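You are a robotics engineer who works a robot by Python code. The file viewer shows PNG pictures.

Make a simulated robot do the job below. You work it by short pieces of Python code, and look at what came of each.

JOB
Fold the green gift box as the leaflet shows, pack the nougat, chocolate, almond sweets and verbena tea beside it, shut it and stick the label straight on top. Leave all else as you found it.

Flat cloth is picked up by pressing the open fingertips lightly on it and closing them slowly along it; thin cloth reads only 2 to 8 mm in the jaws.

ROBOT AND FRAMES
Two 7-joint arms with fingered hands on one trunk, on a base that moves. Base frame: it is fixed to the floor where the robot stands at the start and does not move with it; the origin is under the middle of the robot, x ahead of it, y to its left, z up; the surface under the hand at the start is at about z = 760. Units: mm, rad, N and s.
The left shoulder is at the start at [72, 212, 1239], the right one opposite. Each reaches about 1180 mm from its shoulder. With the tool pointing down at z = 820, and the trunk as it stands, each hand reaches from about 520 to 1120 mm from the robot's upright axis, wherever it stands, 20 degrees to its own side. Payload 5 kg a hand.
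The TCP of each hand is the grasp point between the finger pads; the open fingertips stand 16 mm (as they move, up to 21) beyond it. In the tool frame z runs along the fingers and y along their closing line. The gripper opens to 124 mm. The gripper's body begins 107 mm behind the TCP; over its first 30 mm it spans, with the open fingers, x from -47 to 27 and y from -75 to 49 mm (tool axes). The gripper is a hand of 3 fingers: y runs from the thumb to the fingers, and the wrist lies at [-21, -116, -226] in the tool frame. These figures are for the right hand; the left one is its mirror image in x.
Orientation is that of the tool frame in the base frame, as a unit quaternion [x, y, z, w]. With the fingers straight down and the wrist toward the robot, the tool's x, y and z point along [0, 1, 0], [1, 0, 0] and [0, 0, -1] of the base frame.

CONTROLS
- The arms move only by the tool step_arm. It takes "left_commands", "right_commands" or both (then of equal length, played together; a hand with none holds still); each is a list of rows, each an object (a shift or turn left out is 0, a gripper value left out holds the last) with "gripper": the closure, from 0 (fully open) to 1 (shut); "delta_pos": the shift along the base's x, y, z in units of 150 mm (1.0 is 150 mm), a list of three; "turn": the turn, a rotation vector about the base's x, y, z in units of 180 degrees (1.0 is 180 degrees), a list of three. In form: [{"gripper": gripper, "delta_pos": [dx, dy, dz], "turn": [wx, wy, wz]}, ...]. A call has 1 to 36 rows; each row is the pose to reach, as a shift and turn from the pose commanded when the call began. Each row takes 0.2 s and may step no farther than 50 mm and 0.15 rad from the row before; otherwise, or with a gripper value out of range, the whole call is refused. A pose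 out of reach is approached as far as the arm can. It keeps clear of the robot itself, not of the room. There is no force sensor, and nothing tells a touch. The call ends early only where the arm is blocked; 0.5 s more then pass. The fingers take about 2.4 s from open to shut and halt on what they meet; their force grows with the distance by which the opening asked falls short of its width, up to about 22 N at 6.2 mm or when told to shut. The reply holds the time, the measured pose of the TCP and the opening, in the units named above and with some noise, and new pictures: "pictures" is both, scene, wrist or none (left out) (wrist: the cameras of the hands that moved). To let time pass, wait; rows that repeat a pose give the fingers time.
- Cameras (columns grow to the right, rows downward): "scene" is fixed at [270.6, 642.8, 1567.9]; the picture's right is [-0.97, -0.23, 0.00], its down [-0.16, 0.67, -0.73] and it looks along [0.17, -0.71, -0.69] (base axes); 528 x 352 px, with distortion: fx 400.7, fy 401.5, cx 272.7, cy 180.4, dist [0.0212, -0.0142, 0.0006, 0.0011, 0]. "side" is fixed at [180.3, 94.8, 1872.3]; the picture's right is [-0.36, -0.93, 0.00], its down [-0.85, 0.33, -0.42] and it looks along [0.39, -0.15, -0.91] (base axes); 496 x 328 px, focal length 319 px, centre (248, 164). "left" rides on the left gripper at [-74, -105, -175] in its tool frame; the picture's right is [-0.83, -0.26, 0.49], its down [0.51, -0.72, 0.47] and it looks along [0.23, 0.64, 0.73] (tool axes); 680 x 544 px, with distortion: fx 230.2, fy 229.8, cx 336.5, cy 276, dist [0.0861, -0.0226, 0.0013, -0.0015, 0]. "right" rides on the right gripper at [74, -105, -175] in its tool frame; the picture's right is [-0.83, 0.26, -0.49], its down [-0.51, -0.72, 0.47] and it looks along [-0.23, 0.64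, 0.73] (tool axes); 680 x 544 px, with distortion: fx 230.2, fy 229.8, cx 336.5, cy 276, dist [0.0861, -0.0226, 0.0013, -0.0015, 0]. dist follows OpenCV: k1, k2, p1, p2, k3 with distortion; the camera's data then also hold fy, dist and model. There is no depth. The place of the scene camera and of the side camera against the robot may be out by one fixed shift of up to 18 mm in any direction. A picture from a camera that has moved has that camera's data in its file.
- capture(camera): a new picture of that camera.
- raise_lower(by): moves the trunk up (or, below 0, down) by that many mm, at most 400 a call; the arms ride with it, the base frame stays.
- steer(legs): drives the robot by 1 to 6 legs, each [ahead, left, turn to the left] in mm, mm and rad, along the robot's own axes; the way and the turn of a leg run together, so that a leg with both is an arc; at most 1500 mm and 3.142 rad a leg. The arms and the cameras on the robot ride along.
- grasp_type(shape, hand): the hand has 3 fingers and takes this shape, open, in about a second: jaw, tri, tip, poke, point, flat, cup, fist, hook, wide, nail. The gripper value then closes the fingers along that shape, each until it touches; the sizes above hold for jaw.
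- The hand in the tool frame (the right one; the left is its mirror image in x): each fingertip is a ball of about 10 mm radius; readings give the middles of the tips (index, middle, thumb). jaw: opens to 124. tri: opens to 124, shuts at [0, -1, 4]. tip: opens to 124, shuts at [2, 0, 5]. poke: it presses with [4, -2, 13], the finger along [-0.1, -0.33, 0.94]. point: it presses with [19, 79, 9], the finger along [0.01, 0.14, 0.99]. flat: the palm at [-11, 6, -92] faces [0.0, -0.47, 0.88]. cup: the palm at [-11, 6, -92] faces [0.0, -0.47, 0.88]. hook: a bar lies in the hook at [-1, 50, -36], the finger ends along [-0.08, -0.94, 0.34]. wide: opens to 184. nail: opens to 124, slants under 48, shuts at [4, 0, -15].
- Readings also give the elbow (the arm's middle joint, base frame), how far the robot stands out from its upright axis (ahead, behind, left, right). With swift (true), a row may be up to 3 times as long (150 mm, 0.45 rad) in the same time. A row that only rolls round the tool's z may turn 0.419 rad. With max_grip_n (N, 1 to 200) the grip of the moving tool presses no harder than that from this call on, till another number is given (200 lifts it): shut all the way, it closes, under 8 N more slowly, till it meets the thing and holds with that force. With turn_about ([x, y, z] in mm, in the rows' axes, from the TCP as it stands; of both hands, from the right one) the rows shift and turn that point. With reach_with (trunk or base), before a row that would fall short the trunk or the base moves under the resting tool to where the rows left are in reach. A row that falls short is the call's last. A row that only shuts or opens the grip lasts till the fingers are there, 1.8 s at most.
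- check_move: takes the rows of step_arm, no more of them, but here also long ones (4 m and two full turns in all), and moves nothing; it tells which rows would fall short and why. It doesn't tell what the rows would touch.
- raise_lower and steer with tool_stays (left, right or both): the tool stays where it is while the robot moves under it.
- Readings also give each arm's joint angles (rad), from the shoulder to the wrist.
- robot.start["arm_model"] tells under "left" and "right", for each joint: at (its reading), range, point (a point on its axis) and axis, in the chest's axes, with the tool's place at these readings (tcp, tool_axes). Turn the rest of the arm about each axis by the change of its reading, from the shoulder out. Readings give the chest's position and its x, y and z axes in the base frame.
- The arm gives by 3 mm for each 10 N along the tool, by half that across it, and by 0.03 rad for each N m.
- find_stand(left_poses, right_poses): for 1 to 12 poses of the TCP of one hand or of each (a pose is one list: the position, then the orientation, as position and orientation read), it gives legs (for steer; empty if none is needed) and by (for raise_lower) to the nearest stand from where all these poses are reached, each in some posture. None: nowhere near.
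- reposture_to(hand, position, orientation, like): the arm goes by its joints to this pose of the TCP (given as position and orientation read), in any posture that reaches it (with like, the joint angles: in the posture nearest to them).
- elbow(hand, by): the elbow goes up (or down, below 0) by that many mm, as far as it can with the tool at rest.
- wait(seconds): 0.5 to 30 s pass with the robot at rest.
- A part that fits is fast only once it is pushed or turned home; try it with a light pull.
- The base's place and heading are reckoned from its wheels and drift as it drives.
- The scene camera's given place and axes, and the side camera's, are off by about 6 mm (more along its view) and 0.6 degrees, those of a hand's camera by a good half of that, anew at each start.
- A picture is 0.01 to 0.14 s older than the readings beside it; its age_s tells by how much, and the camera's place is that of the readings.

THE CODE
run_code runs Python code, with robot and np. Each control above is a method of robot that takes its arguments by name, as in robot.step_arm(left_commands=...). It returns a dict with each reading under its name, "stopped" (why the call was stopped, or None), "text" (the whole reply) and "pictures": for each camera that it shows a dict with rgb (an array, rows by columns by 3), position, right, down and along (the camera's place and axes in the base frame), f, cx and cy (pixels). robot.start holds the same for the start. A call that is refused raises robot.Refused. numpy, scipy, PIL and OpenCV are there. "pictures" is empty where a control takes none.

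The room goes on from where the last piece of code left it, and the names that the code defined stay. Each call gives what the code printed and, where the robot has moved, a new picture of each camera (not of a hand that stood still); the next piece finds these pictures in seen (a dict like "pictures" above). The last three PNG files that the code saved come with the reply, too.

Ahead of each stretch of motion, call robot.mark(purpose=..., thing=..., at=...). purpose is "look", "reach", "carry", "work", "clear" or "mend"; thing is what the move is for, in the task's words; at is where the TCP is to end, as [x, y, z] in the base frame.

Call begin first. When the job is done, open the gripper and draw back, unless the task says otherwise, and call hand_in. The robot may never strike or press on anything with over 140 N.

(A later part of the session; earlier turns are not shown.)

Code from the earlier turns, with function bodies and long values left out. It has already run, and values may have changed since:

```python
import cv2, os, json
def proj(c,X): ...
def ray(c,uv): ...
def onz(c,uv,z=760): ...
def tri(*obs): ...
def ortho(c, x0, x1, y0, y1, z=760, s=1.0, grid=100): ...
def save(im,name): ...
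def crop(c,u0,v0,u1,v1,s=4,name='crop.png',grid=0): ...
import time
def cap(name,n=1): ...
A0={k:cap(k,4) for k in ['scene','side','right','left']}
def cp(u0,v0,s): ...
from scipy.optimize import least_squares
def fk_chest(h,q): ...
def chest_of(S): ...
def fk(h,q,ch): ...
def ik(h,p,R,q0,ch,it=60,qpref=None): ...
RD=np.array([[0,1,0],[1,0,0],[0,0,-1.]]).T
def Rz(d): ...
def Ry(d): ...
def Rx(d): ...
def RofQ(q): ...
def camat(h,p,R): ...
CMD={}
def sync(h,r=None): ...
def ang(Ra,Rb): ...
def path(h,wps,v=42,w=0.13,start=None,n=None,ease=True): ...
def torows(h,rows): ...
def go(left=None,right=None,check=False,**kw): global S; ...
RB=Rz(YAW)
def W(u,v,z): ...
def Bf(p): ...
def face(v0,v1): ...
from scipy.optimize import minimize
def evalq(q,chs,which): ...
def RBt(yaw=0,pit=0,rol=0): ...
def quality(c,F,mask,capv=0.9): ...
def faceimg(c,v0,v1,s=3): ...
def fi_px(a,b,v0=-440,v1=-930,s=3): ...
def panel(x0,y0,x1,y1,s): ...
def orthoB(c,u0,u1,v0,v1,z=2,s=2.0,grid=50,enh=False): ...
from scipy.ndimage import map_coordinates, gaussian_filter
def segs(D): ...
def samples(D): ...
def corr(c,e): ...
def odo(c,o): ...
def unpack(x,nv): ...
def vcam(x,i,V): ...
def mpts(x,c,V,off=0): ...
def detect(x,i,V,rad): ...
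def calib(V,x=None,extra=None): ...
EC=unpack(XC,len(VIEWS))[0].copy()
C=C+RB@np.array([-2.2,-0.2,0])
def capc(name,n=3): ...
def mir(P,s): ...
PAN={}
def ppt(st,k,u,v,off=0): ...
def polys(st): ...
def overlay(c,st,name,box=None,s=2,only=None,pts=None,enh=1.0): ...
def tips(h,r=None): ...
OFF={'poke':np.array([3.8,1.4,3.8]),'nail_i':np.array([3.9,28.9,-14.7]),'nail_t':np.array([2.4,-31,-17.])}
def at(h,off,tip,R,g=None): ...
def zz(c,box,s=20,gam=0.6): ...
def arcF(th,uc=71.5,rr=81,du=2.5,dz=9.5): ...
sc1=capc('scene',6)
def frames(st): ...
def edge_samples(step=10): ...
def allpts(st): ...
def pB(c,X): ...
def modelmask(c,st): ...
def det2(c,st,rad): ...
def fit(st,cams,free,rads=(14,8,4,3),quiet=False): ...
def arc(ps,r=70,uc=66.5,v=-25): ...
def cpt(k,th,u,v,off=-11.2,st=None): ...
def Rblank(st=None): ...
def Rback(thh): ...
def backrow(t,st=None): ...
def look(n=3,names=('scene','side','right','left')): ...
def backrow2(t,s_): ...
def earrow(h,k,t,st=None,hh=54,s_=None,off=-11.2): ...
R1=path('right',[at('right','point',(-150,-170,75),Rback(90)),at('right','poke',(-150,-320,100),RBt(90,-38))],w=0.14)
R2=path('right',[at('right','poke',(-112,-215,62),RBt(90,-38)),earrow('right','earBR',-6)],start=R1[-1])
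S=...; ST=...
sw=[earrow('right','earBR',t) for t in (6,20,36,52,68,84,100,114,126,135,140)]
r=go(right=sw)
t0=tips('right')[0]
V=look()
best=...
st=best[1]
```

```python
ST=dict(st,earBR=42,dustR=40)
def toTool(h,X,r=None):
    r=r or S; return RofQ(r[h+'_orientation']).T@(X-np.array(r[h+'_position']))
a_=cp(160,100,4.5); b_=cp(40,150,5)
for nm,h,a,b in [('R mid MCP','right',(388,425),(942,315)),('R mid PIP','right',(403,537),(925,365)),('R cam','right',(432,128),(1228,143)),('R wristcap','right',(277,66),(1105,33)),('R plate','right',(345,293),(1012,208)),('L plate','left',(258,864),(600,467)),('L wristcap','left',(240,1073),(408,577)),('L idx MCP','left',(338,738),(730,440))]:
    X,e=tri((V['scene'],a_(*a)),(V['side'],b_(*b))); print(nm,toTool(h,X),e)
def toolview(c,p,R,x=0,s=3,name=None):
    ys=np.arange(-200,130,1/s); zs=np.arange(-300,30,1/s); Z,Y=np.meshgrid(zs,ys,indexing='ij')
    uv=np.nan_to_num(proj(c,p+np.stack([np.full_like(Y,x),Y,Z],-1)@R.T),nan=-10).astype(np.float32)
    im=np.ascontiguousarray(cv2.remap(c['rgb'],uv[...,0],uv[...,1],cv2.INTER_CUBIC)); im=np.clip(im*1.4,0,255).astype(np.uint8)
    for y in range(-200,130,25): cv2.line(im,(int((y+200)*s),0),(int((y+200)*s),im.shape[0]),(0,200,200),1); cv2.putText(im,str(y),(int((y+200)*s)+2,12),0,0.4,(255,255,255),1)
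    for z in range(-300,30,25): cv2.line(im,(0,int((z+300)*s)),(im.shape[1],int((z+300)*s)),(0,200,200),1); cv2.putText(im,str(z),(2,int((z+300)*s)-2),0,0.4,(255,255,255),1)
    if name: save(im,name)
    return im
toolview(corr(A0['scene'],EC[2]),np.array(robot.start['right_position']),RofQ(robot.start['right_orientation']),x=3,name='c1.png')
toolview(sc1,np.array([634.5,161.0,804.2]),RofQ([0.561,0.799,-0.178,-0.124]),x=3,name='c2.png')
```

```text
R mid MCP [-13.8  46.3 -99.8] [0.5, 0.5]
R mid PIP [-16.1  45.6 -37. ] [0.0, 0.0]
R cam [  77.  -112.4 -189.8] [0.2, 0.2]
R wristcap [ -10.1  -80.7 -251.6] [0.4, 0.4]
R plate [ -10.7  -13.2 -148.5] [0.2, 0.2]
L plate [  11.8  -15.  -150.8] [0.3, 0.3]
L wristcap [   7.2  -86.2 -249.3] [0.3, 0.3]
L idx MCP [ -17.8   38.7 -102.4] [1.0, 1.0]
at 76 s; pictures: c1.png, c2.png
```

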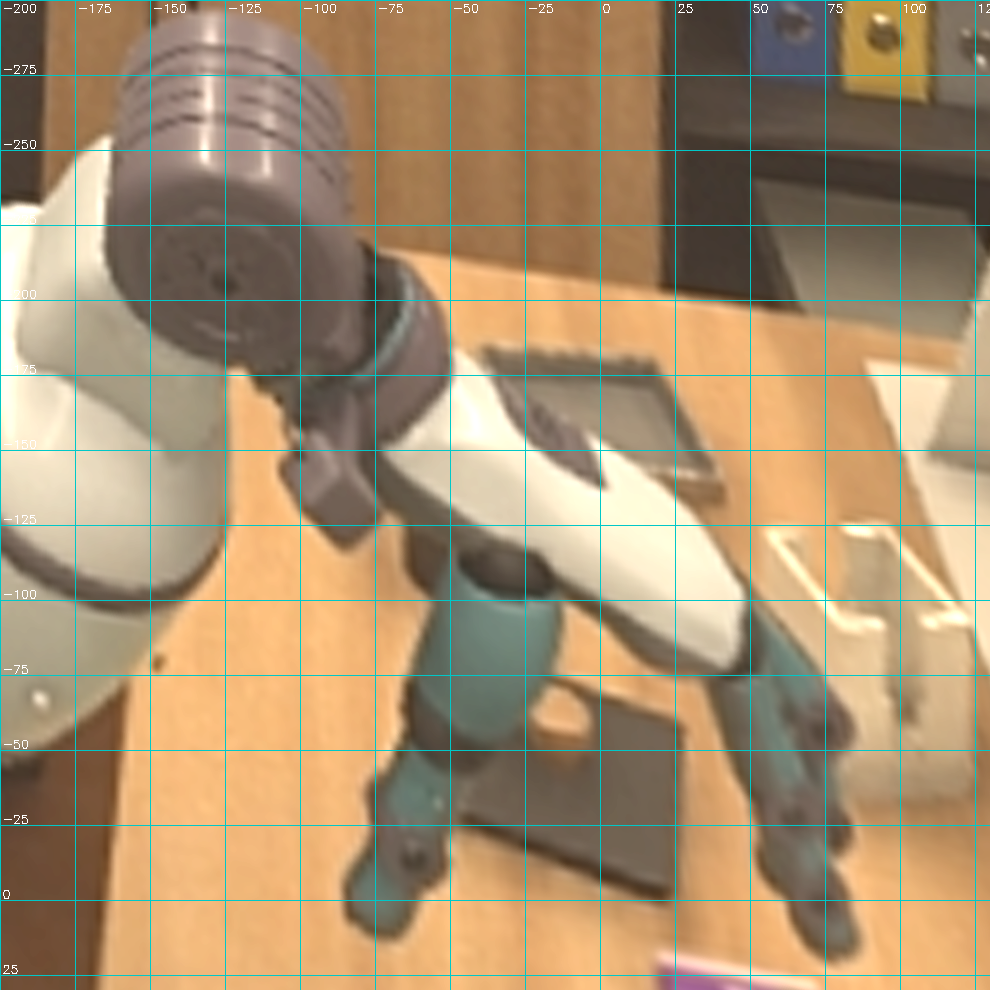

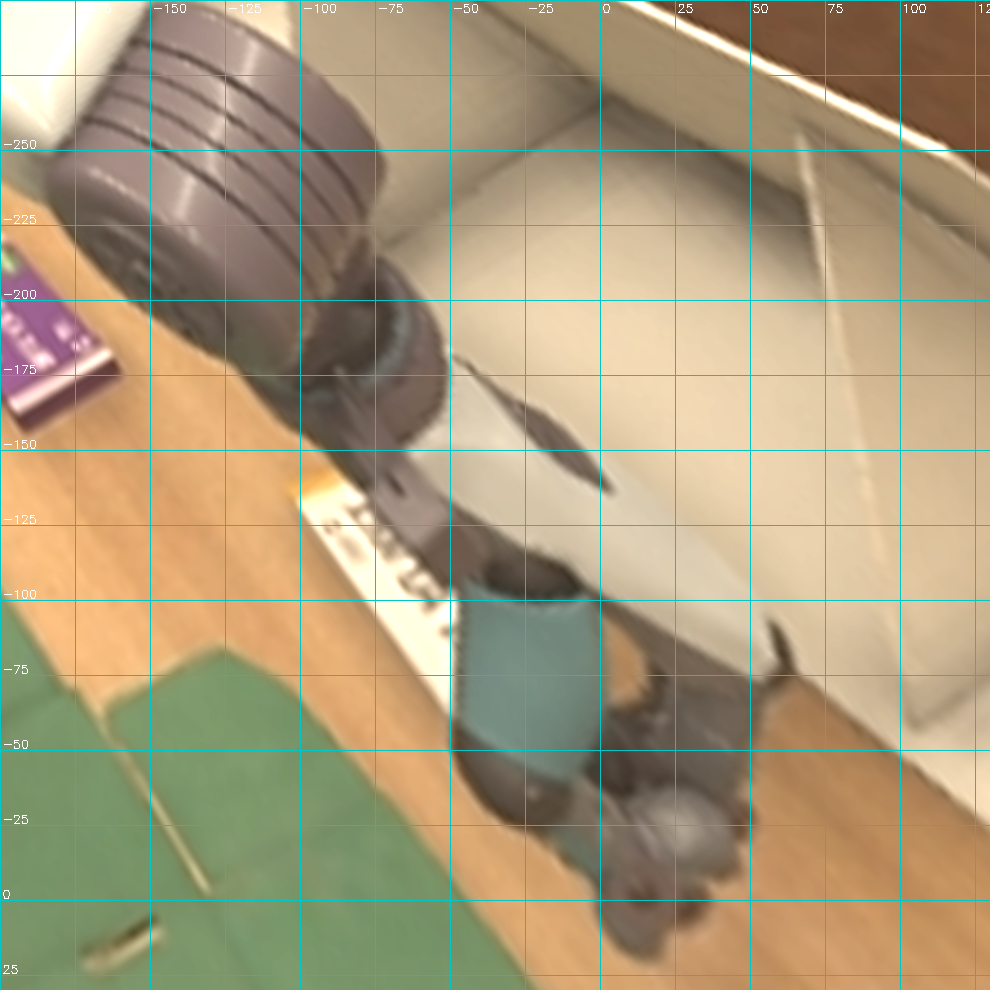

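```python
def chain(name,pts,n=3):
    out=[]
    for (a,ra),(b,rb) in zip(pts,pts[1:]):
        for f in np.linspace(0,1,n,endpoint=False): out.append((name,np.array(a)*(1-f)+np.array(b)*f,ra*(1-f)+rb*f))
    return out
def handmodel(shape,g=0):
    M=[('wrist',(-21,-116,-226),56),('cuff',(-21,-84,-183),33),('palm',(-15,-55,-152),27),('palm',(-20,-20,-130),20),('palm',(5,-20,-125),22),('palm',(-15,10,-110),20),('palm',(12,10,-110),20),('cam',(77,-110,-185),21),('stalk',(30,-98,-184),8),('stalk',(53,-104,-184),8)]
    iM=((16,36,-95),14); mM=((-14,36,-95),14); tB=((0,-38,-110),22)
    curl=[mM,((-16,36,-40),11),((-14,5,-33),10),((-13,-4,-57),10)]
    lerp=lambda a,b:tuple(np.array(a)*(1-g)+np.array(b)*g)
    if shape=='poke':
        I=[iM,((10,36,-38),11),((6,12,-15),10),((3.8,1.4,3.8),10)]; Md=curl; T=[tB,((5,-42,-52),20),((14,-8,-24),13),((10,-3,-48),12)]
    elif shape=='point':
        I=[iM,((17,62,-50),11),((18,72,-22),10),((18.6,77.1,-0.5),10)]; Md=[mM,((-16,36,-40),11),((-15,4,-42),10),((-15,-8,-69),10)]; T=[tB,((12,-32,-55),20),((20,8,-28),13),((22,37,-33),12)]
    else:
        I=[iM,(lerp((12,66,-48),(11,36,-40)),11),(lerp((10,70,-18),(9,16,-16)),10),(lerp((9,71,4),(8,10,5)),10)]
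        Md=[mM,(lerp((-15,66,-48),(-15,36,-40)),11),(lerp((-16,70,-18),(-16,16,-16)),10),(lerp((-16,72,5),(-16,10,5)),10)] if shape=='jaw' else curl
        T=[tB,(lerp((0,-50,-57),(0,-42,-57)),19),(lerp((0,-65,-18),(0,-22,-20)),13),(lerp((0,-72,2),(0,-11,4)),11)]
    M+=chain('index',I)[:-2]+[('itip',I[-1][0],10)]+chain('middle',Md)+[('mtip',Md[-1][0],10)]+chain('thumb',T)[:-1]+[('ttip',T[-1][0],T[-1][1])]
    return [m[0] for m in M],np.array([m[1] for m in M],float),np.array([m[2] for m in M],float)
def spheres(h,shape,row,q=None):
    p,R,g=row; nm,X,rr=handmodel(shape,g or 0); X=X*([-1,1,1] if h=='left' else 1)
    X=(X@R.T+p-C)@RB
    if q is not None:
        q,ep,er,pts=ik(h,p,R,q,chest_of(S),it=10); w=Bf(pts[5]); e=Bf(pts[3])
        X=np.vstack([X]+[w+(e-w)*f for f in (0.18,0.36,0.5,0.7,1.0)]); rr=np.r_[rr,42,68,70,45,60]; nm=nm+['forearm']*4+['elbow']
    return nm,X,rr,q
OBS={ # upright boxes: centre u,v, yaw, half u, half v, top
 'holder':(213,165,40,36,30,86),'sign':(345,262,-2,150,22,100),'disp':(325,490,-2,62,62,105),'cup':(135,535,0,27,27,55),'rack':(250,790,-2,75,150,330),'easel':(400,-205,-6,105,210,275),'easel2':(365,-686,-2,100,210,275),'holder2':(240,-585,20,36,36,86),'knob':(85,-520,20,52,52,25),'cup2':(20,-610,0,27,27,55)}
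def clear(h,shape,rows,sts,skip=(),lim=12,arm=True,quiet=False):
    q=np.array(S[h+'_joint angles']) if arm else None; best={}
    for i,row in enumerate(rows):
        st=sts[i] if isinstance(sts,list) else sts
        nm,X,rr,q=spheres(h,shape,row,q); T=frames(st)
        def note(k,d):
            for j in np.where(d<lim)[0]:
                key=(nm[j],k)
                if key in skip or (nm[j],'*') in skip or ('*',k) in skip: continue
                if key not in best or d[j]<best[key][0]: best[key]=(round(float(d[j]),1),i)
        for k in PAN:
            Lc=(X-T[k][1])@T[k][0]; poly=np.array(PAN[k][3],np.float32)
            sd_=np.array([cv2.pointPolygonTest(poly,(float(a),float(b)),True) for a,b in Lc[:,:2]])
            note(k,np.hypot(np.maximum(0,-sd_),Lc[:,2])-1.15-rr)
        for k,(u,v,yw,a,b,top) in OBS.items():
            Lc=(X-[u,v,0])@Rz(yw); note(k,np.linalg.norm(np.maximum(0,np.c_[np.abs(Lc[:,0])-a,np.abs(Lc[:,1])-b,Lc[:,2]-top]),axis=1)-rr)
        note('table',np.hypot(np.maximum(0,-102+0.038*X[:,1]-X[:,0]),np.maximum(0,X[:,2]))-rr)
    if not quiet: print(h,sorted([(d,i,*k) for k,(d,i) in best.items()]))
    return best
ST.update(dustL=0)
clear('left','poke',[CMD['left']],ST,lim=20)
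clear('right','poke',sw,[dict(ST,u=-2.7,v=-2.2,yaw=-1.1,back=93,lid=-1,dustR=0,earBR=t) for t in (6,20,36,52,68,84,100,114,126,135,140)])
st2=fit(dict(ST,dustL=30),list(V.values()),['dustL','dustR','back','lid'],rads=(25,15,8,4))
overlay(V['left'],st2,'c1.png',s=2,enh=1.8)
print(Bf(S['left_elbow']))
```

```text
left [(-6.3, 0, 'itip', 'base'), (-4.0, 0, 'itip', 'table'), (-3.9, 0, 'forearm', 'dustL'), (5.4, 0, 'forearm', 'earBL'), (10.1, 0, 'thumb', 'base'), (12.4, 0, 'thumb', 'table'), (15.3, 0, 'index', 'base'), (17.6, 0, 'index', 'table'), (18.7, 0, 'wrist', 'earFL')]
right [(-6.7, 10, 'index', 'earBR'), (-1.4, 10, 'itip', 'earBR'), (3.6, 10, 'thumb', 'earBR'), (5.3, 2, 'index', 'dustR'), (8.5, 10, 'index', 'lid'), (9.3, 0, 'middle', 'dustR')]
[101, 29, 28, 1] rms 0.75 {'dustL': '23.0(0.6)', 'dustR': '44.7(2.1)', 'back': '75.0(0.3)', 'lid': '8.6(0.4)'}
[-343.   396.7   68.6]
at 76 s; pictures: c1.png
```

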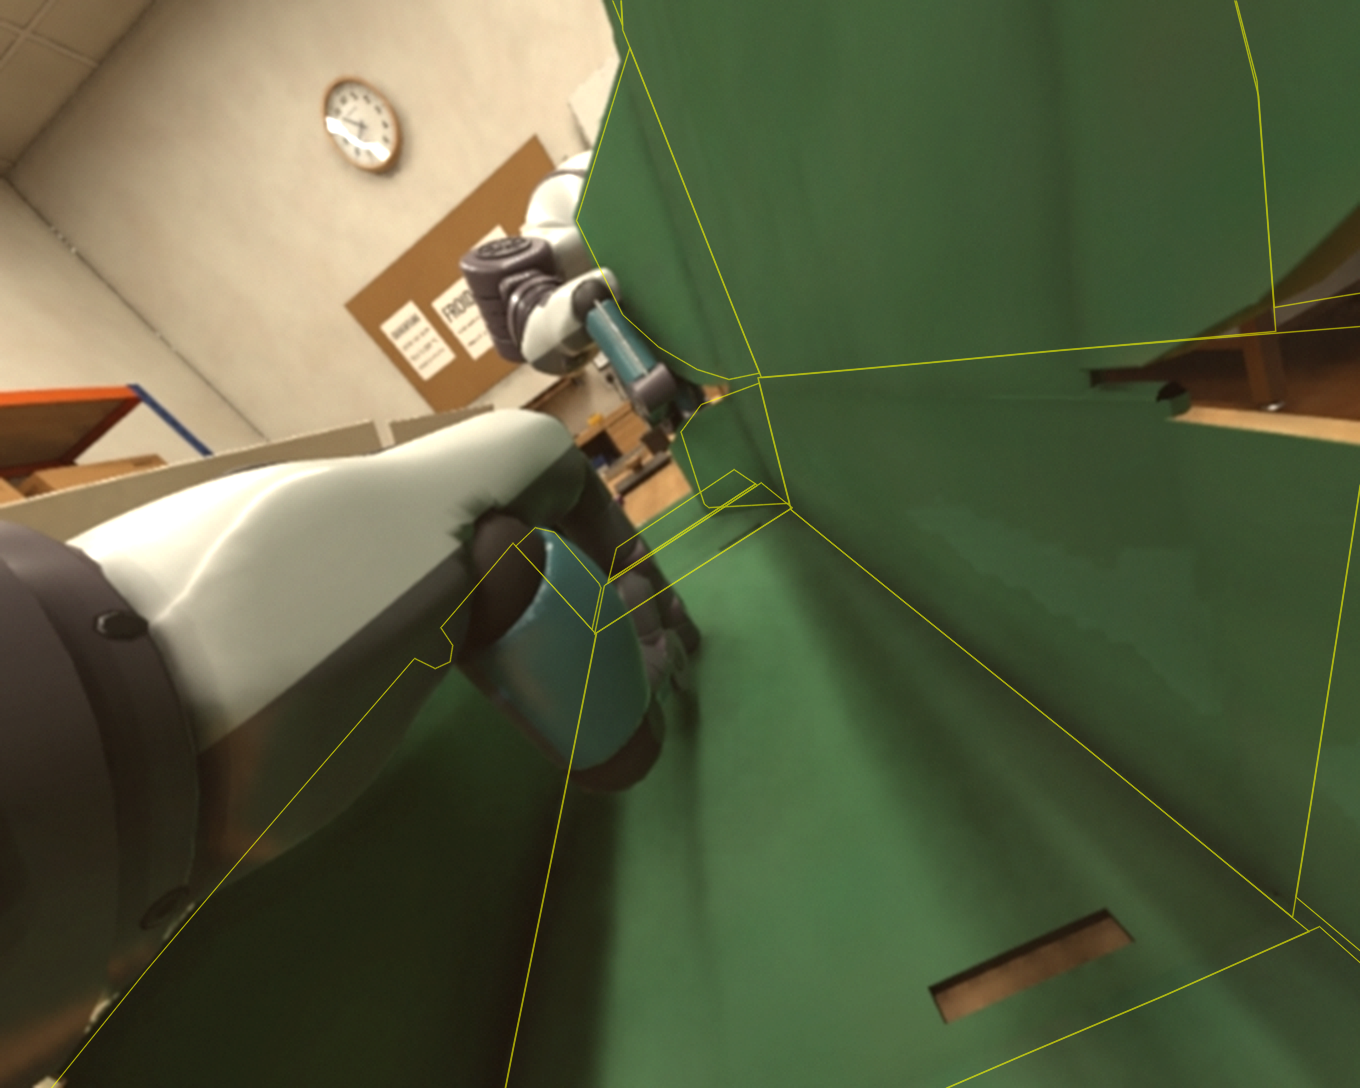

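```python
Rr=path('right',[at('right','poke',(-44,-112,55),RBt(104,-24)),at('right','poke',(-72,-150,55),RBt(98,-42)),at('right','poke',(-85,-165,55),RBt(95,-50))],v=25)
robot.mark(purpose="mend",thing="green gift box: free the hand from the lid's flap",at=Rr[-1][0].tolist())
r=go(right=Rr); t0=tips('right')[0]; print(t0,tips('left')[0])
V=look()
ST=fit(dict(ST,earBR=12,dustR=10,back=88,lid=0,dustL=15),list(V.values()),['u','v','yaw','front','back','lid','dustR','dustL','earBR'],rads=(20,12,8,4,3))
overlay(V['scene'],ST,'c1.png',(160,100,340,352),s=4.5,pts=[t0],enh=1.6)
overlay(V['right'],ST,'c2.png',s=2,pts=[t0],enh=1.8)
overlay(V['side'],ST,'c3.png',(40,150,330,328),s=5)
```

```text
right at [435.9, -49.7, 815.3] err [ 0.9 -1.9 -1.1] rot err 0.002 open 0.0 q [1.007, 1.14, -1.091, 1.801, -0.335, 1.025, 1.161]
[ -84.9 -167.4   52.9] [27.1 36.7 10.9]
[93, 35, 32, 8] rms 0.89 {'u': '20.4(1.0)', 'v': '65.5(0.4)', 'yaw': '2.7(0.3)', 'front': '88.7(0.6)', 'back': '76.4(1.1)', 'lid': '13.7(1.2)', 'dustR': '21.1(1.1)', 'dustL': '12.4(0.6)', 'earBR': '29.5(1.1)'}
at 78 s; pictures: scene, right, side, c1.png, c2.png, c3.png
```

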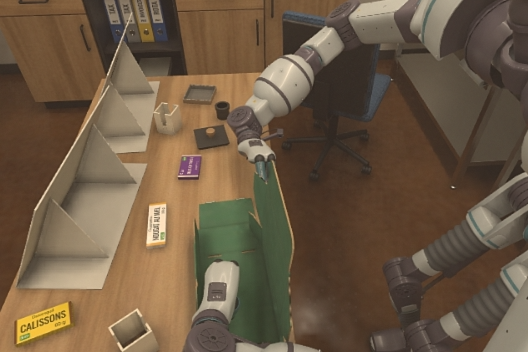

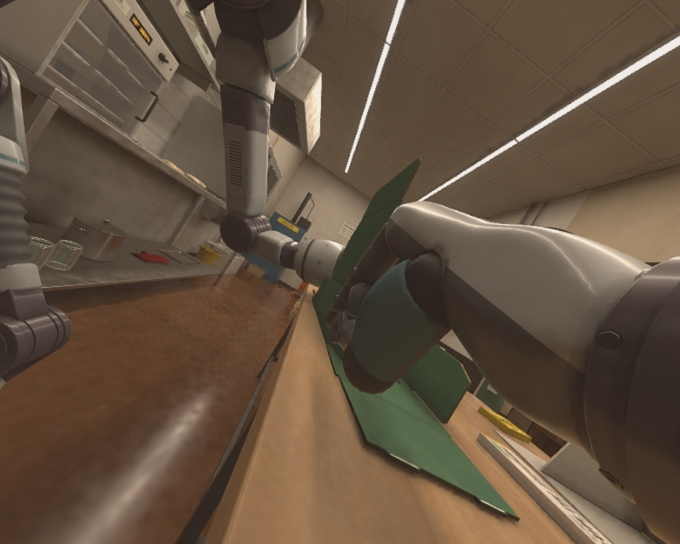

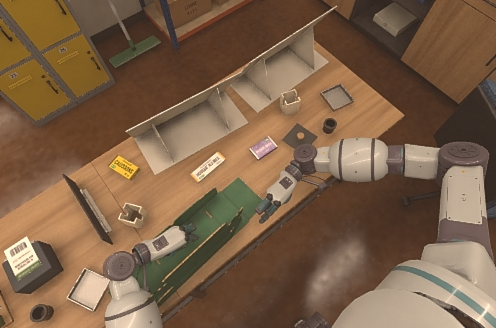

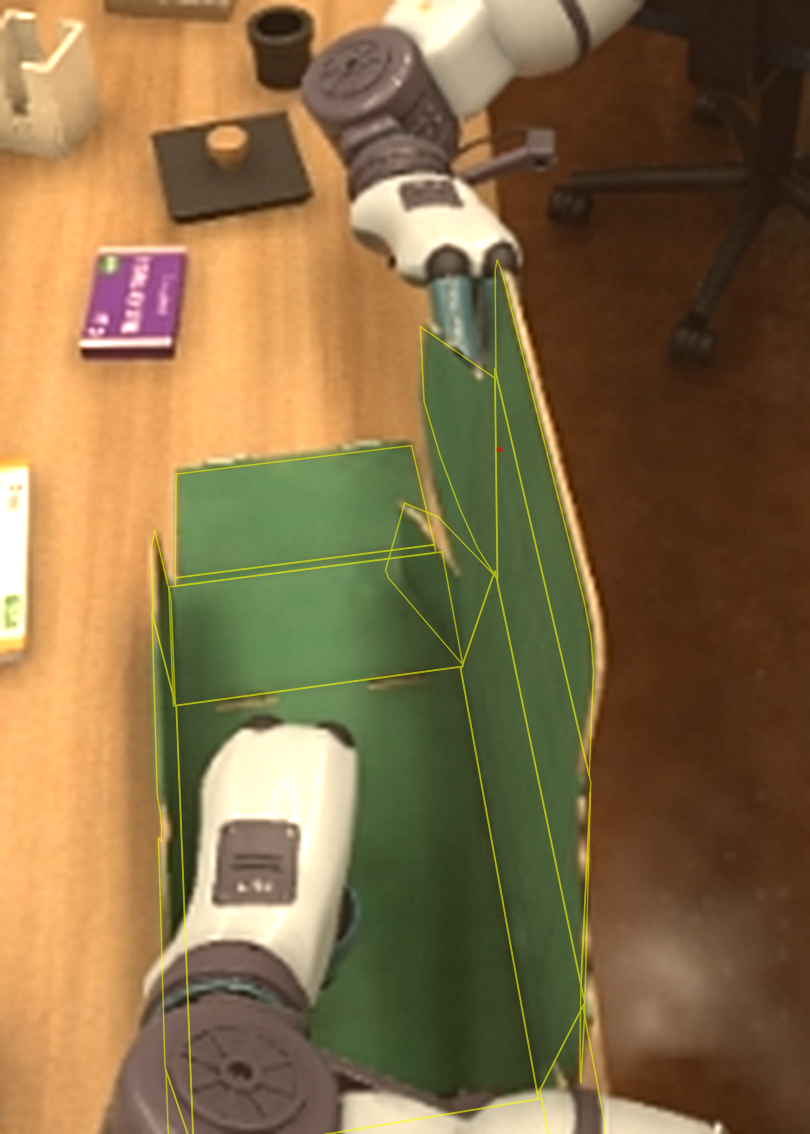

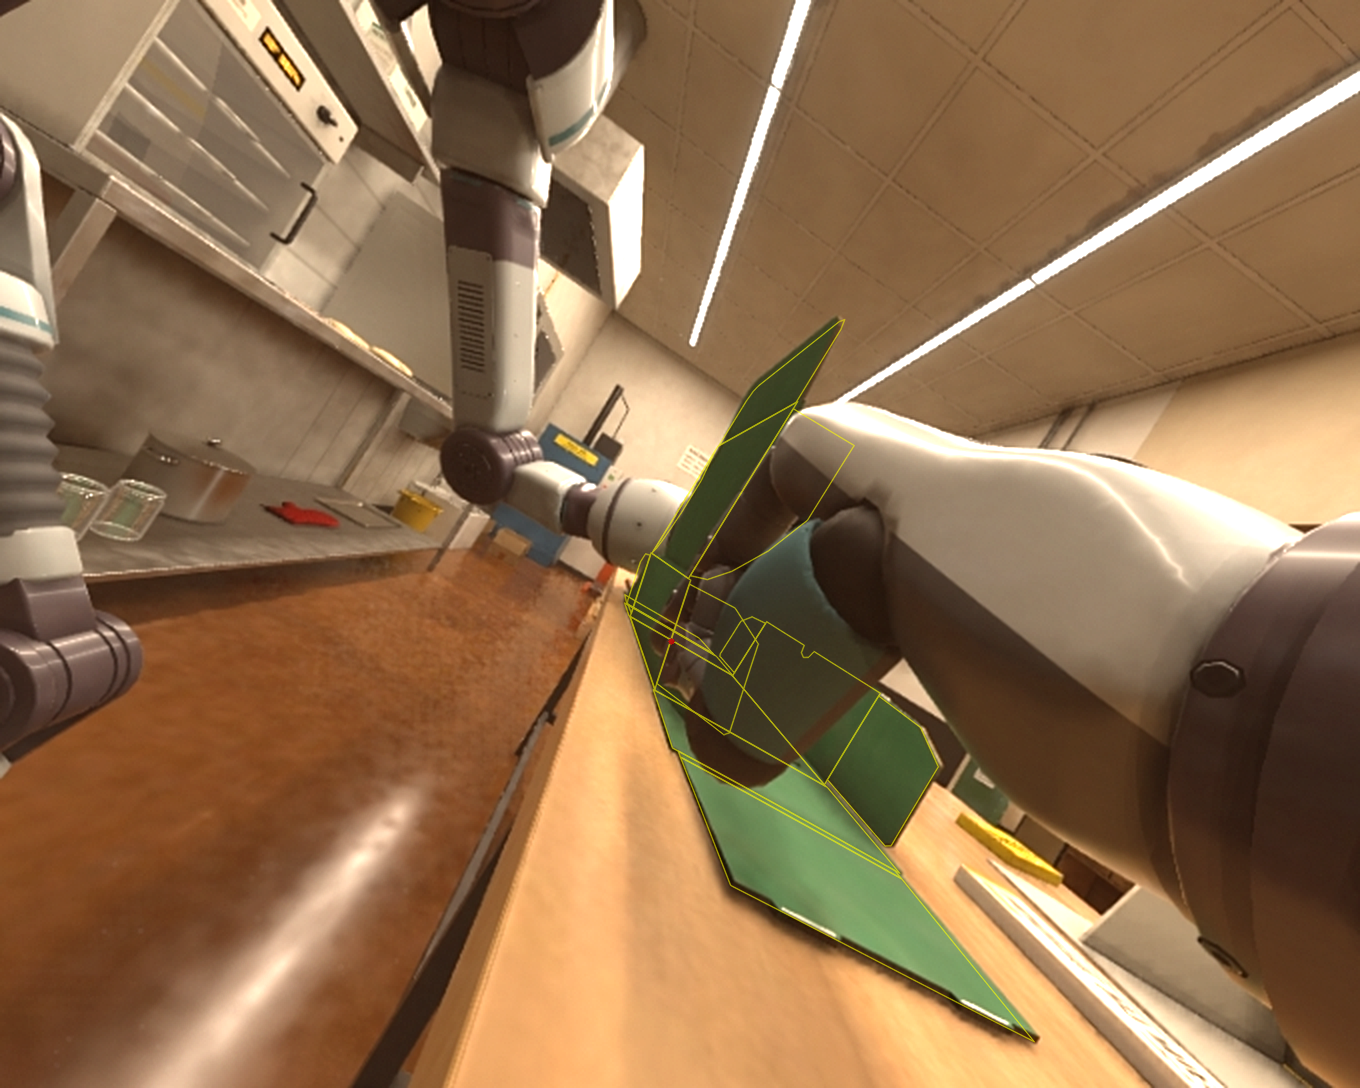

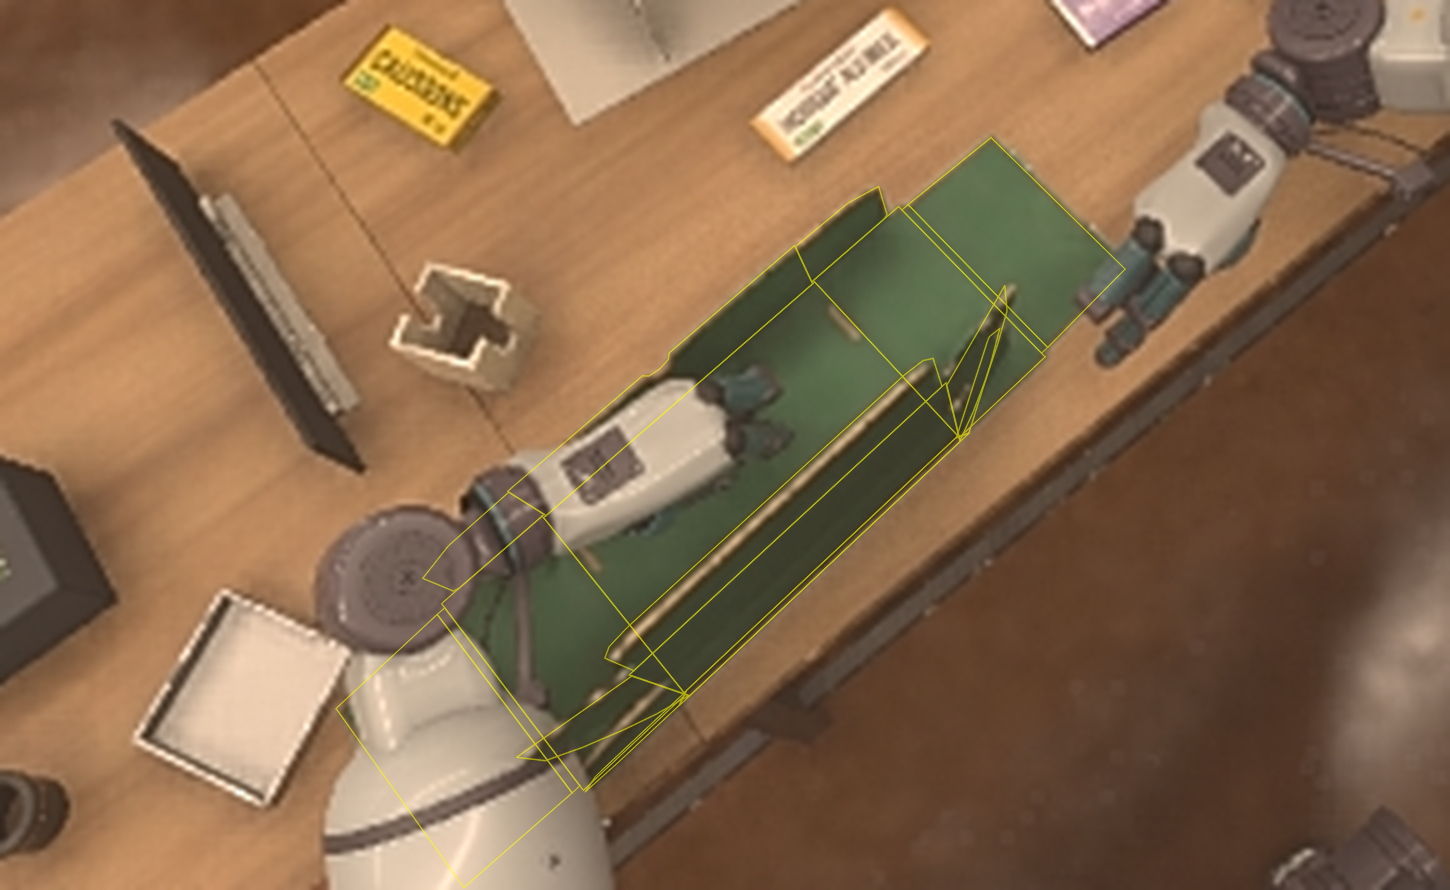

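```python
def cut_samples(step=9):
    out={}
    crease=lambda k,a,b: False
    hinges={k:[] for k in PAN}
    for k,(par,hp,ax,_) in PAN.items():
        if par: hinges[k].append((hp,ax)); hinges[par].append((hp,ax))
    for k in PAN:
        Pp=np.array(PAN[k][3],float); cen=Pp.mean(0); L_=[]
        for i in range(len(Pp)):
            a,b=Pp[i],Pp[(i+1)%len(Pp)]; l=np.linalg.norm(b-a)
            if l<12: continue
            cr2=lambda p,q:p[0]*q[1]-p[1]*q[0]
            isc=any(abs(cr2(a-hp,ax))<0.1 and abs(cr2(b-hp,ax))<0.1 for hp,ax in hinges[k])
            t=(b-a)/l; n=np.array([-t[1],t[0]]); n*=np.sign(n@(a-cen))
            m=max(1,int((l-8)/step))
            for f in (np.linspace(5/l,1-5/l,m) if m>1 else [0.5]): L_.append([*(a+(b-a)*f),0,*t,0,*n,0,isc])
        out[k]=np.array(L_,float).reshape(-1,10)
    return out
CS=cut_samples(); PID=np.concatenate([[i]*len(CS[k]) for i,k in enumerate(PAN)]).astype(int); ISC=np.concatenate([CS[k][:,9] for k in PAN])>0
def allpts3(st):
    T=frames(st); f=lambda a,tr: np.vstack([CS[k][:,a:a+3]@T[k][0].T+(T[k][1] if tr else 0) for k in PAN])
    return f(0,1),f(3,0),f(6,0),np.vstack([np.tile(T[k][0][:,2],(len(CS[k]),1)) for k in PAN])
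SH={'left':'poke','right':'poke'}
def armsph():
    out=[]
    for h in ('left','right'):
        g=CMD[h][2] if SH[h] not in('poke','point') else 0
        nm,X,rr,q=spheres(h,SH[h],(np.array(S[h+'_position']),RofQ(S[h+'_orientation']),g),np.array(S[h+'_joint angles'])); out.append((h,nm,X,rr))
    return out
def det3(c,st,rad,sph):
    X,Tn,No,Nf=allpts3(st); cb=Bf(c['position']); T=frames(st); d=X-cb; dist=np.linalg.norm(d,axis=1); dn=d/dist[:,None]
    sg=-np.sign((Nf*d).sum(1)); vis=np.ones(len(X),bool)
    for i,k in enumerate(PAN):
        o=(cb-T[k][1])@T[k][0]; dl=d@T[k][0]; t=-o[2]/np.where(np.abs(dl[:,2])<1e-6,1e-6,dl[:,2]); poly=np.array(PAN[k][3],np.float32)
        for j in np.where((t>0)&(t<1-2/dist)&(PID!=i)&vis)[0]:
            p=o+t[j]*dl[j]
            if cv2.pointPolygonTest(poly,(float(p[0]),float(p[1])),True)>-2: vis[j]=False
    for h,nm,Xs,rr in sph:
        for n_,x,r_ in zip(nm,Xs,rr):
            e=x-cb
            if np.linalg.norm(e)<r_+12: continue
            t=dn@e; vis&=~((t>0)&(t<dist)&(np.linalg.norm(e-t[:,None]*dn,axis=1)<r_+3))
    uv=pB(c,X); tg=pB(c,X+Tn)-uv; no=pB(c,X+No)-uv; im=c['rgb'].astype(float); Hh_,Ww=im.shape[:2]; out=[]
    gi=(im[...,1]-im[...,0]); mm=modelmask(c,st)
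    for j in np.where(vis)[0]:
        if np.isnan(uv[j]).any() or np.isnan(tg[j]).any() or np.isnan(no[j]).any() or not(8<uv[j,0]<Ww-8 and 8<uv[j,1]<Hh_-8): continue
        t=tg[j]/np.linalg.norm(tg[j]); n=np.array([-t[1],t[0]]); n*=np.sign(n@no[j]) or 1
        ppm=c['f']/dist[j]; R_=min(max(2,rad*ppm),25); W_=max(3,1.5+3*ppm); ss=np.arange(-R_-W_,R_+W_+.01,0.25); w4=int(W_*4)
        outm=mm[int(round(uv[j,1]+4*n[1])),int(round(uv[j,0]+4*n[0]))]
        if ISC[j] and outm: continue
        pr=np.mean([[map_coordinates(im[...,q_],[uv[j,1]+ss*n[1]+a*t[1],uv[j,0]+ss*n[0]+a*t[0]],order=1,mode='nearest') for q_ in range(3)] for a in (-1,0,1)],0)
        gr=gaussian_filter((pr[1]-pr[0])/(pr[1]+pr[0])*100,1.5); isg=(pr[1]>pr[0]*1.07)&(pr[1]>pr[2]*1.15)
        idx=np.arange(w4,len(ss)-w4)
        if outm:
            if abs(No[j]@dn[j])<0.25 or No[j]@dn[j]>0: continue
            sc=np.minimum(gr[idx-w4],gr[idx+w4])-gr[idx]; sc[~(isg[idx-w4]&isg[idx+w4])]=0; k=np.argmax(sc)
            if sc[k]<4 or k in (0,len(idx)-1): continue
            out.append((j,*(uv[j]+ss[idx[k]]*n),*n,0))
        else:
            g=-np.gradient(gr)[idx]; k=np.argmax(g)
            if k in (0,len(idx)-1) or g[k]<0.45: continue
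            k=idx[k]; ou=pr[:,k+11]
            if not isg[k-11] or ou[0]<ou[1]*1.04 or ou[2]>0.85*ou[0]: continue
            g2=-np.gradient(gaussian_filter(pr[1]-pr[0],1.5))[k-6:k+7]; w=np.clip(g2,0,None)**2+1e-9
            out.append((j,*(uv[j]+(ss[k-6:k+7]*w).sum()/w.sum()*n),*n,1.15*sg[j]))
    return np.array(out).reshape(-1,6)
def fit(st,cams,free,rads=(12,7,4,3),sig=None,quiet=False):
    st=dict(st); x=np.array([st.get(k,0) for k in free],float); x0=x.copy(); sph=armsph(); sg=np.array([(sig or {}).get(k,10) for k in free])
    for rad in rads:
        obs=[det3(c,st,rad,sph) for c in cams]
        def res(x):
            X,_,_,Nf=allpts3(dict(st,**dict(zip(free,x)))); r=[(x-x0)/sg]
            for c,o in zip(cams,obs):
                if len(o):
                    j=o[:,0].astype(int); Y=X[j]+Nf[j]*o[:,5:6]; ppm=c['f']/np.linalg.norm(Y-Bf(c['position']),axis=1)
                    e=np.nan_to_num(((pB(c,Y)-o[:,1:3])*o[:,3:5]).sum(1))/np.hypot(0.6,1.2*ppm); r.append(e/(1+(e/1.5)**2)**0.35)
            return np.concatenate(r)
        so=least_squares(res,x); x=so.x; st.update(zip(free,x.tolist()))
    sd_=np.sqrt(np.diag(np.linalg.inv(so.jac.T@so.jac)))
    if not quiet: print([len(o) for o in obs],'rms %.2f'%np.sqrt(np.mean(so.fun**2)),{k:'%.1f(%.1f)'%(a,b) for k,a,b in zip(free,x,sd_)})
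    return st
ST=fit(dict(ST,u=19,v=66,yaw=2,earBR=25,dustR=18,back=89,lid=0,dustL=12),list(V.values()),['u','v','yaw','front','back','lid','dustR','dustL','earBR','earBL','earFR','tuck'],sig=dict(lid=3,tuck=2))
overlay(V['scene'],ST,'c1.png',(160,100,340,352),s=4.5,pts=[t0],enh=1.6)
overlay(V['side'],ST,'c3.png',(110,150,300,328),s=6)
```

```text
[71, 39, 27, 34] rms 0.60 {'u': '18.1(0.7)', 'v': '63.5(0.5)', 'yaw': '3.1(0.2)', 'front': '86.5(0.6)', 'back': '89.4(0.7)', 'lid': '-4.2(1.0)', 'dustR': '11.9(0.7)', 'dustL': '7.1(0.8)', 'earBR': '19.0(0.8)', 'earBL': '3.7(8.8)', 'earFR': '0.2(0.7)', 'tuck': '2.0(0.6)'}
at 78 s; pictures: c1.png, c3.png
```

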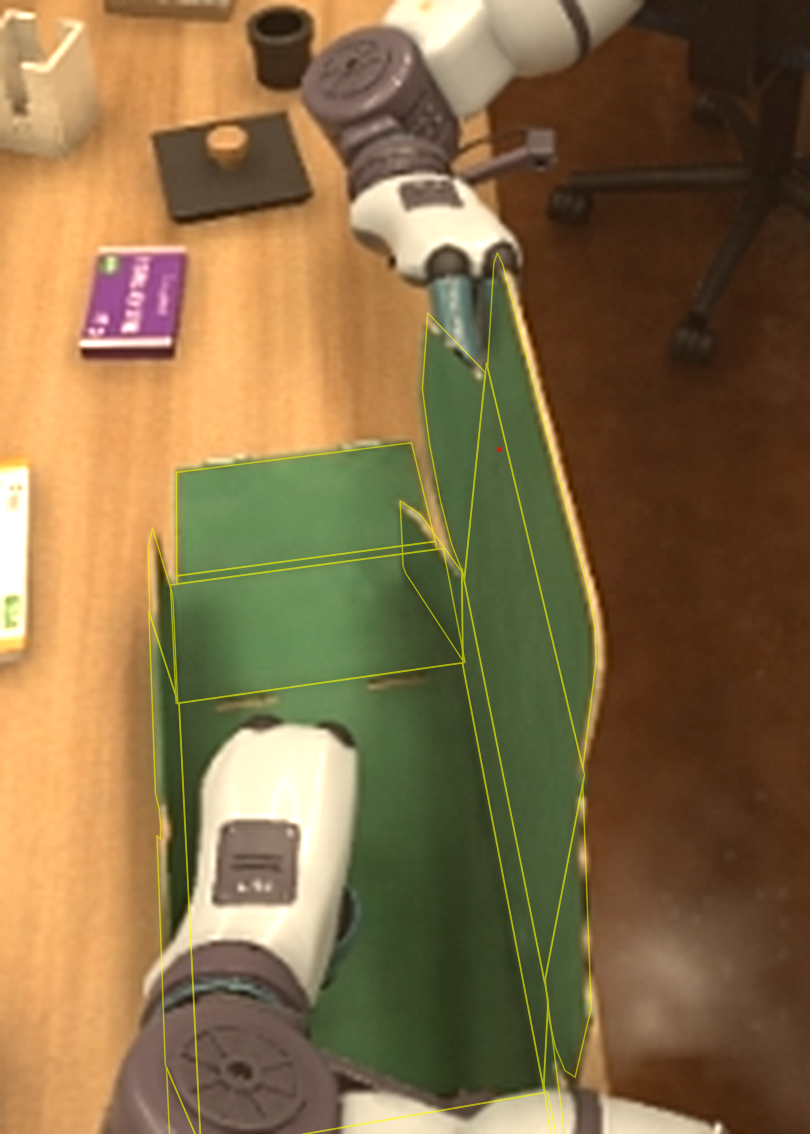

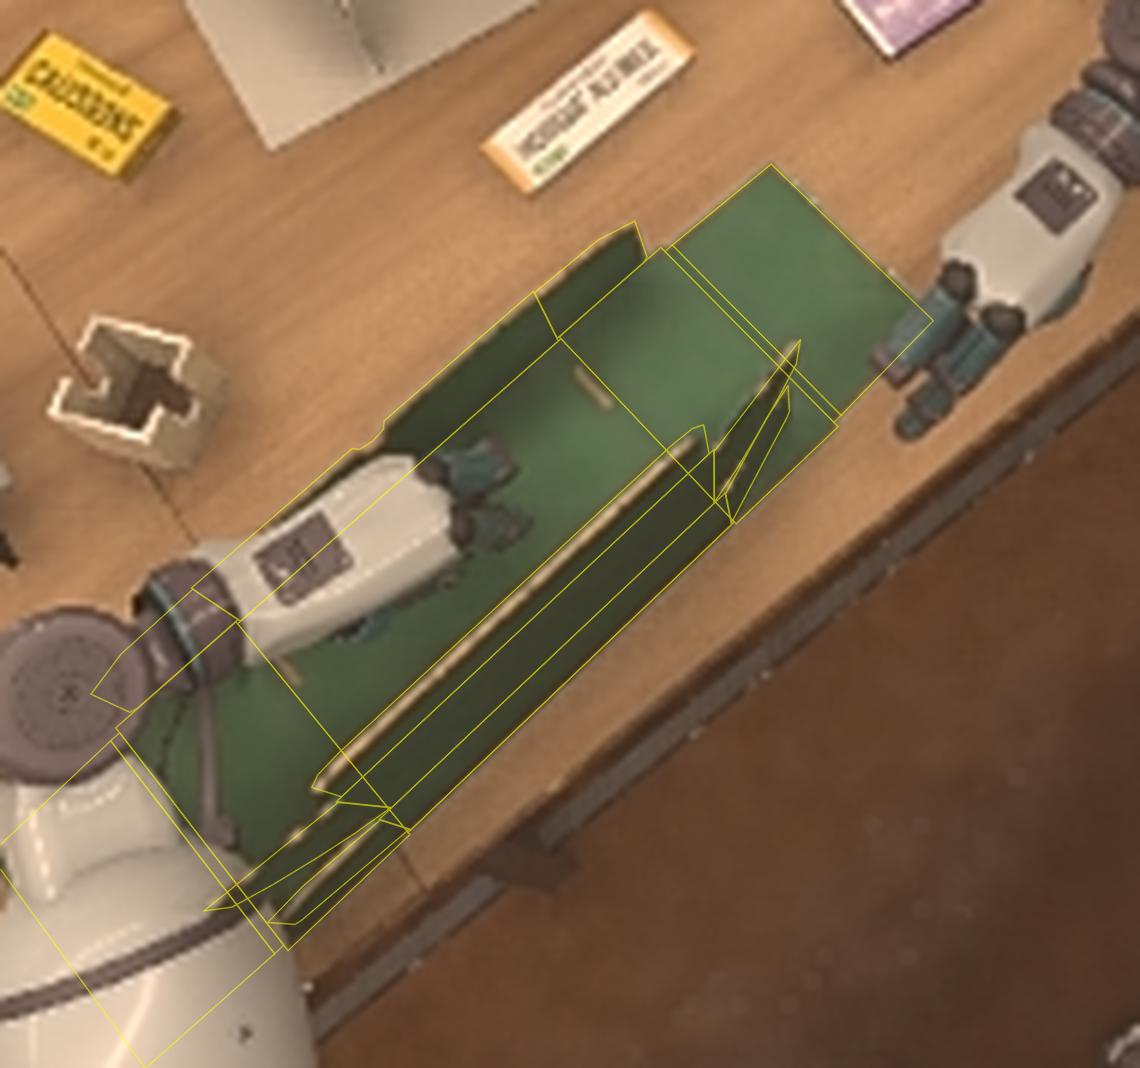

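```python
def polydist(P2,poly):
    a=poly; b=np.roll(poly,-1,0); ab=b-a; t=np.clip(((P2[:,None]-a)*ab).sum(-1)/(ab*ab).sum(-1),0,1); d=np.linalg.norm(P2[:,None]-a-t[...,None]*ab,axis=-1).min(1)
    y=P2[:,1:2];x=P2[:,0:1]; cond=((a[:,1]>y)!=(b[:,1]>y))&(x<ab[:,0]*(y-a[:,1])/np.where(ab[:,1]==0,1e-9,ab[:,1])+a[:,0])
    return np.where(cond.sum(1)%2==1,0,d)
PP={k:np.array(PAN[k][3],float) for k in PAN}
def pdist(X,rr,T,k):
    Lc=(X-T[k][1])@T[k][0]; return np.hypot(polydist(Lc[:,:2],PP[k]),Lc[:,2])-1.15-rr
HM={s:handmodel(s) for s in ('poke','point')}
def earR(h,k,t,x,st,keys=(15,75,140)):
    sg=1 if k[-1]=='L' else -1; fb=1 if k[3]=='F' else -1
    ypr=[np.interp(t,keys,x[i:9:3]) for i in range(3)]
    tip=cpt(k,t,fb*(76.5+x[9]),sg*(118+np.interp(t,[0,140],[63,52])),st=st)
    return at(h,'poke',tip,Rblank(st)@Rz(-sg*ypr[0])@Ry(-ypr[1])@Rx(-sg*ypr[2])@RD,0)
def opt_ear(h,k,st,x0,t0=15,other=None,pen=0.03):
    nm,Xh,rr=HM['poke']; Xh=Xh*([-1,1,1] if h=='left' else 1); nm=np.array(nm); wall='back' if k[3]=='B' else 'front'
    ts=np.linspace(t0,142,9); near=(nm=='itip')|(np.linalg.norm(HM['poke'][1]-OFF['poke'],axis=1)<24)
    TS=[[frames(dict(st,**{k:t,wall:st[wall]+d*np.cos(np.radians(t))})) for d in (0,14)] for t in ts]
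    ks=[p for p in PAN if p[-1]!=('L' if k[-1]=='R' else 'R') and not p.startswith('top')]
    def f(x,verbose=False):
        ds=[]
        for t,TT in zip(ts,TS):
            p,R,_=earR(h,k,t,x,st); X=(Xh@R.T+p-C)@RB
            for j,T in enumerate(TT):
                for pk in ks:
                    if j and pk not in('lid','dustL','dustR','tuck'): continue
                    d=pdist(X,rr,T,pk)
                    if pk==k: d=np.where(near,np.where(nm=='itip',99,d+14),d+8)
                    ds.append((d.min(),t,pk,nm[d.argmin()],j))
            d=X[:,2]-rr; ds.append((d.min(),t,'table',nm[d.argmin()],0))
            if other is not None:
                d=np.linalg.norm(X[:,None]-other[0],axis=-1)-rr[:,None]-other[1]; ds.append((d.min(),t,'hand',nm[d.min(1).argmin()],0))
        d=np.array([a[0] for a in ds])
        if verbose: print([(round(float(a[0]),1),int(a[1]),a[2],str(a[3]),a[4]) for a in sorted(ds)[:8]])
        return 4*np.log(np.exp(-np.minimum(d,40)/4).sum())+pen*(np.abs(np.diff(x[:9].reshape(3,3),axis=0)).sum()+np.abs(x[:3]-x0[:3]).sum()*0.5)+0.05*x[9]
    so=minimize(f,x0,method='Powell',bounds=[(60,130),(5,65),(-50,50)]*3+[(36,58)],options=dict(maxfev=1500,xtol=0.5,ftol=1e-3))
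    f(so.x,True); return so.x
oL=[(X,rr) for h,nm,X,rr in armsph() if h=='left'][0]
t=time.time()
xe=opt_ear('right','earBR',ST,np.array([95,55,0,100,52,0,105,42,0,52.]),other=oL); print(xe,time.time()-t)
```

```text
[(13.0, 46, 'dustR', 'index', 1), (16.8, 142, 'earBR', 'index', 0), (17.5, 30, 'dustR', 'middle', 1), (18.0, 62, 'dustR', 'index', 1), (18.8, 126, 'earBR', 'index', 0), (18.8, 15, 'earBR', 'index', 0), (20.1, 30, 'earBR', 'index', 0), (20.3, 110, 'earBR', 'index', 0)]
[ 95.   56.5   0.  112.8  56.1   0.2 112.8  55.9   0.3  50.7] 19.589717626571655
at 78 s; pictures: none, as the robot has not moved
```

```python
OBS.update(nougat=(213,-165,2,22,72,22),verbena=(147,-391,-3,30,48,22),choc=(-42,420,-3,40,80,12),calis=(423,78,18,50,30,20),tray=(107,405,25,52,52,25))
ts=[12,26,42,58,74,90,104,117,128,136,141]
sw=[earR('right','earBR',t,xe,ST) for t in ts]
R0_=path('right',[sw[0]],n=3)
clear('right','poke',R0_+sw[1:],[ST]*3+[dict(ST,earBR=t) for t in ts[1:]],lim=16)
r=go(right=R0_+sw[1:],check=True)
if 'every row' in r['text']:
    robot.mark(purpose="work",thing="green gift box: fold the back right ear in",at=sw[-1][0].tolist())
    r=go(right=R0_+sw[1:]); t0=tips('right')[0]; print(t0,cpt('earBR',141,-76.5-xe[9],-170),tips('left')[0])
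    V=look()
    st=fit(dict(ST,earBR=130,back=83),list(V.values()),['u','v','yaw','front','back','lid','earBR'],rads=(20,12,7,4,3),sig=dict(lid=3))
    overlay(V['scene'],st,'c1.png',(180,140,320,300),s=7,pts=[t0],enh=1.6)
    overlay(V['left'],st,'c3.png',(250,100,600,400),s=3.5,pts=[t0],enh=1.8)
```

```text
right [(0.0, 3, 'itip', 'earBR'), (5.7, 3, 'index', 'earBR'), (7.2, 5, 'wrist', 'verbena'), (13.2, 3, 'middle', 'earBR')]
every row is in reach
right fingertips at the last pose, as now bent (base frame): [[450.0, 112.0, 812.0], [500.0, 86.0, 841.0], [480.0, 75.0, 838.0]]
right at [455.2, 112.7, 813.7] err [0.2 0.5 0.4] rot err 0.005 open 0.0 q [1.258, 0.677, -1.208, 1.412, -0.45, 1.358, 1.306]
[-13.8 -23.7  52.3] [-12.9 -22.9  52.3] [27.3 36.6  9.5]
[59, 36, 74, 19] rms 0.57 {'u': '15.5(0.4)', 'v': '63.9(0.5)', 'yaw': '3.9(0.1)', 'front': '85.3(0.5)', 'back': '85.8(0.3)', 'lid': '-4.5(0.4)', 'earBR': '138.4(1.0)'}
at 81 s; pictures: scene, right, side, c1.png, c3.png
```

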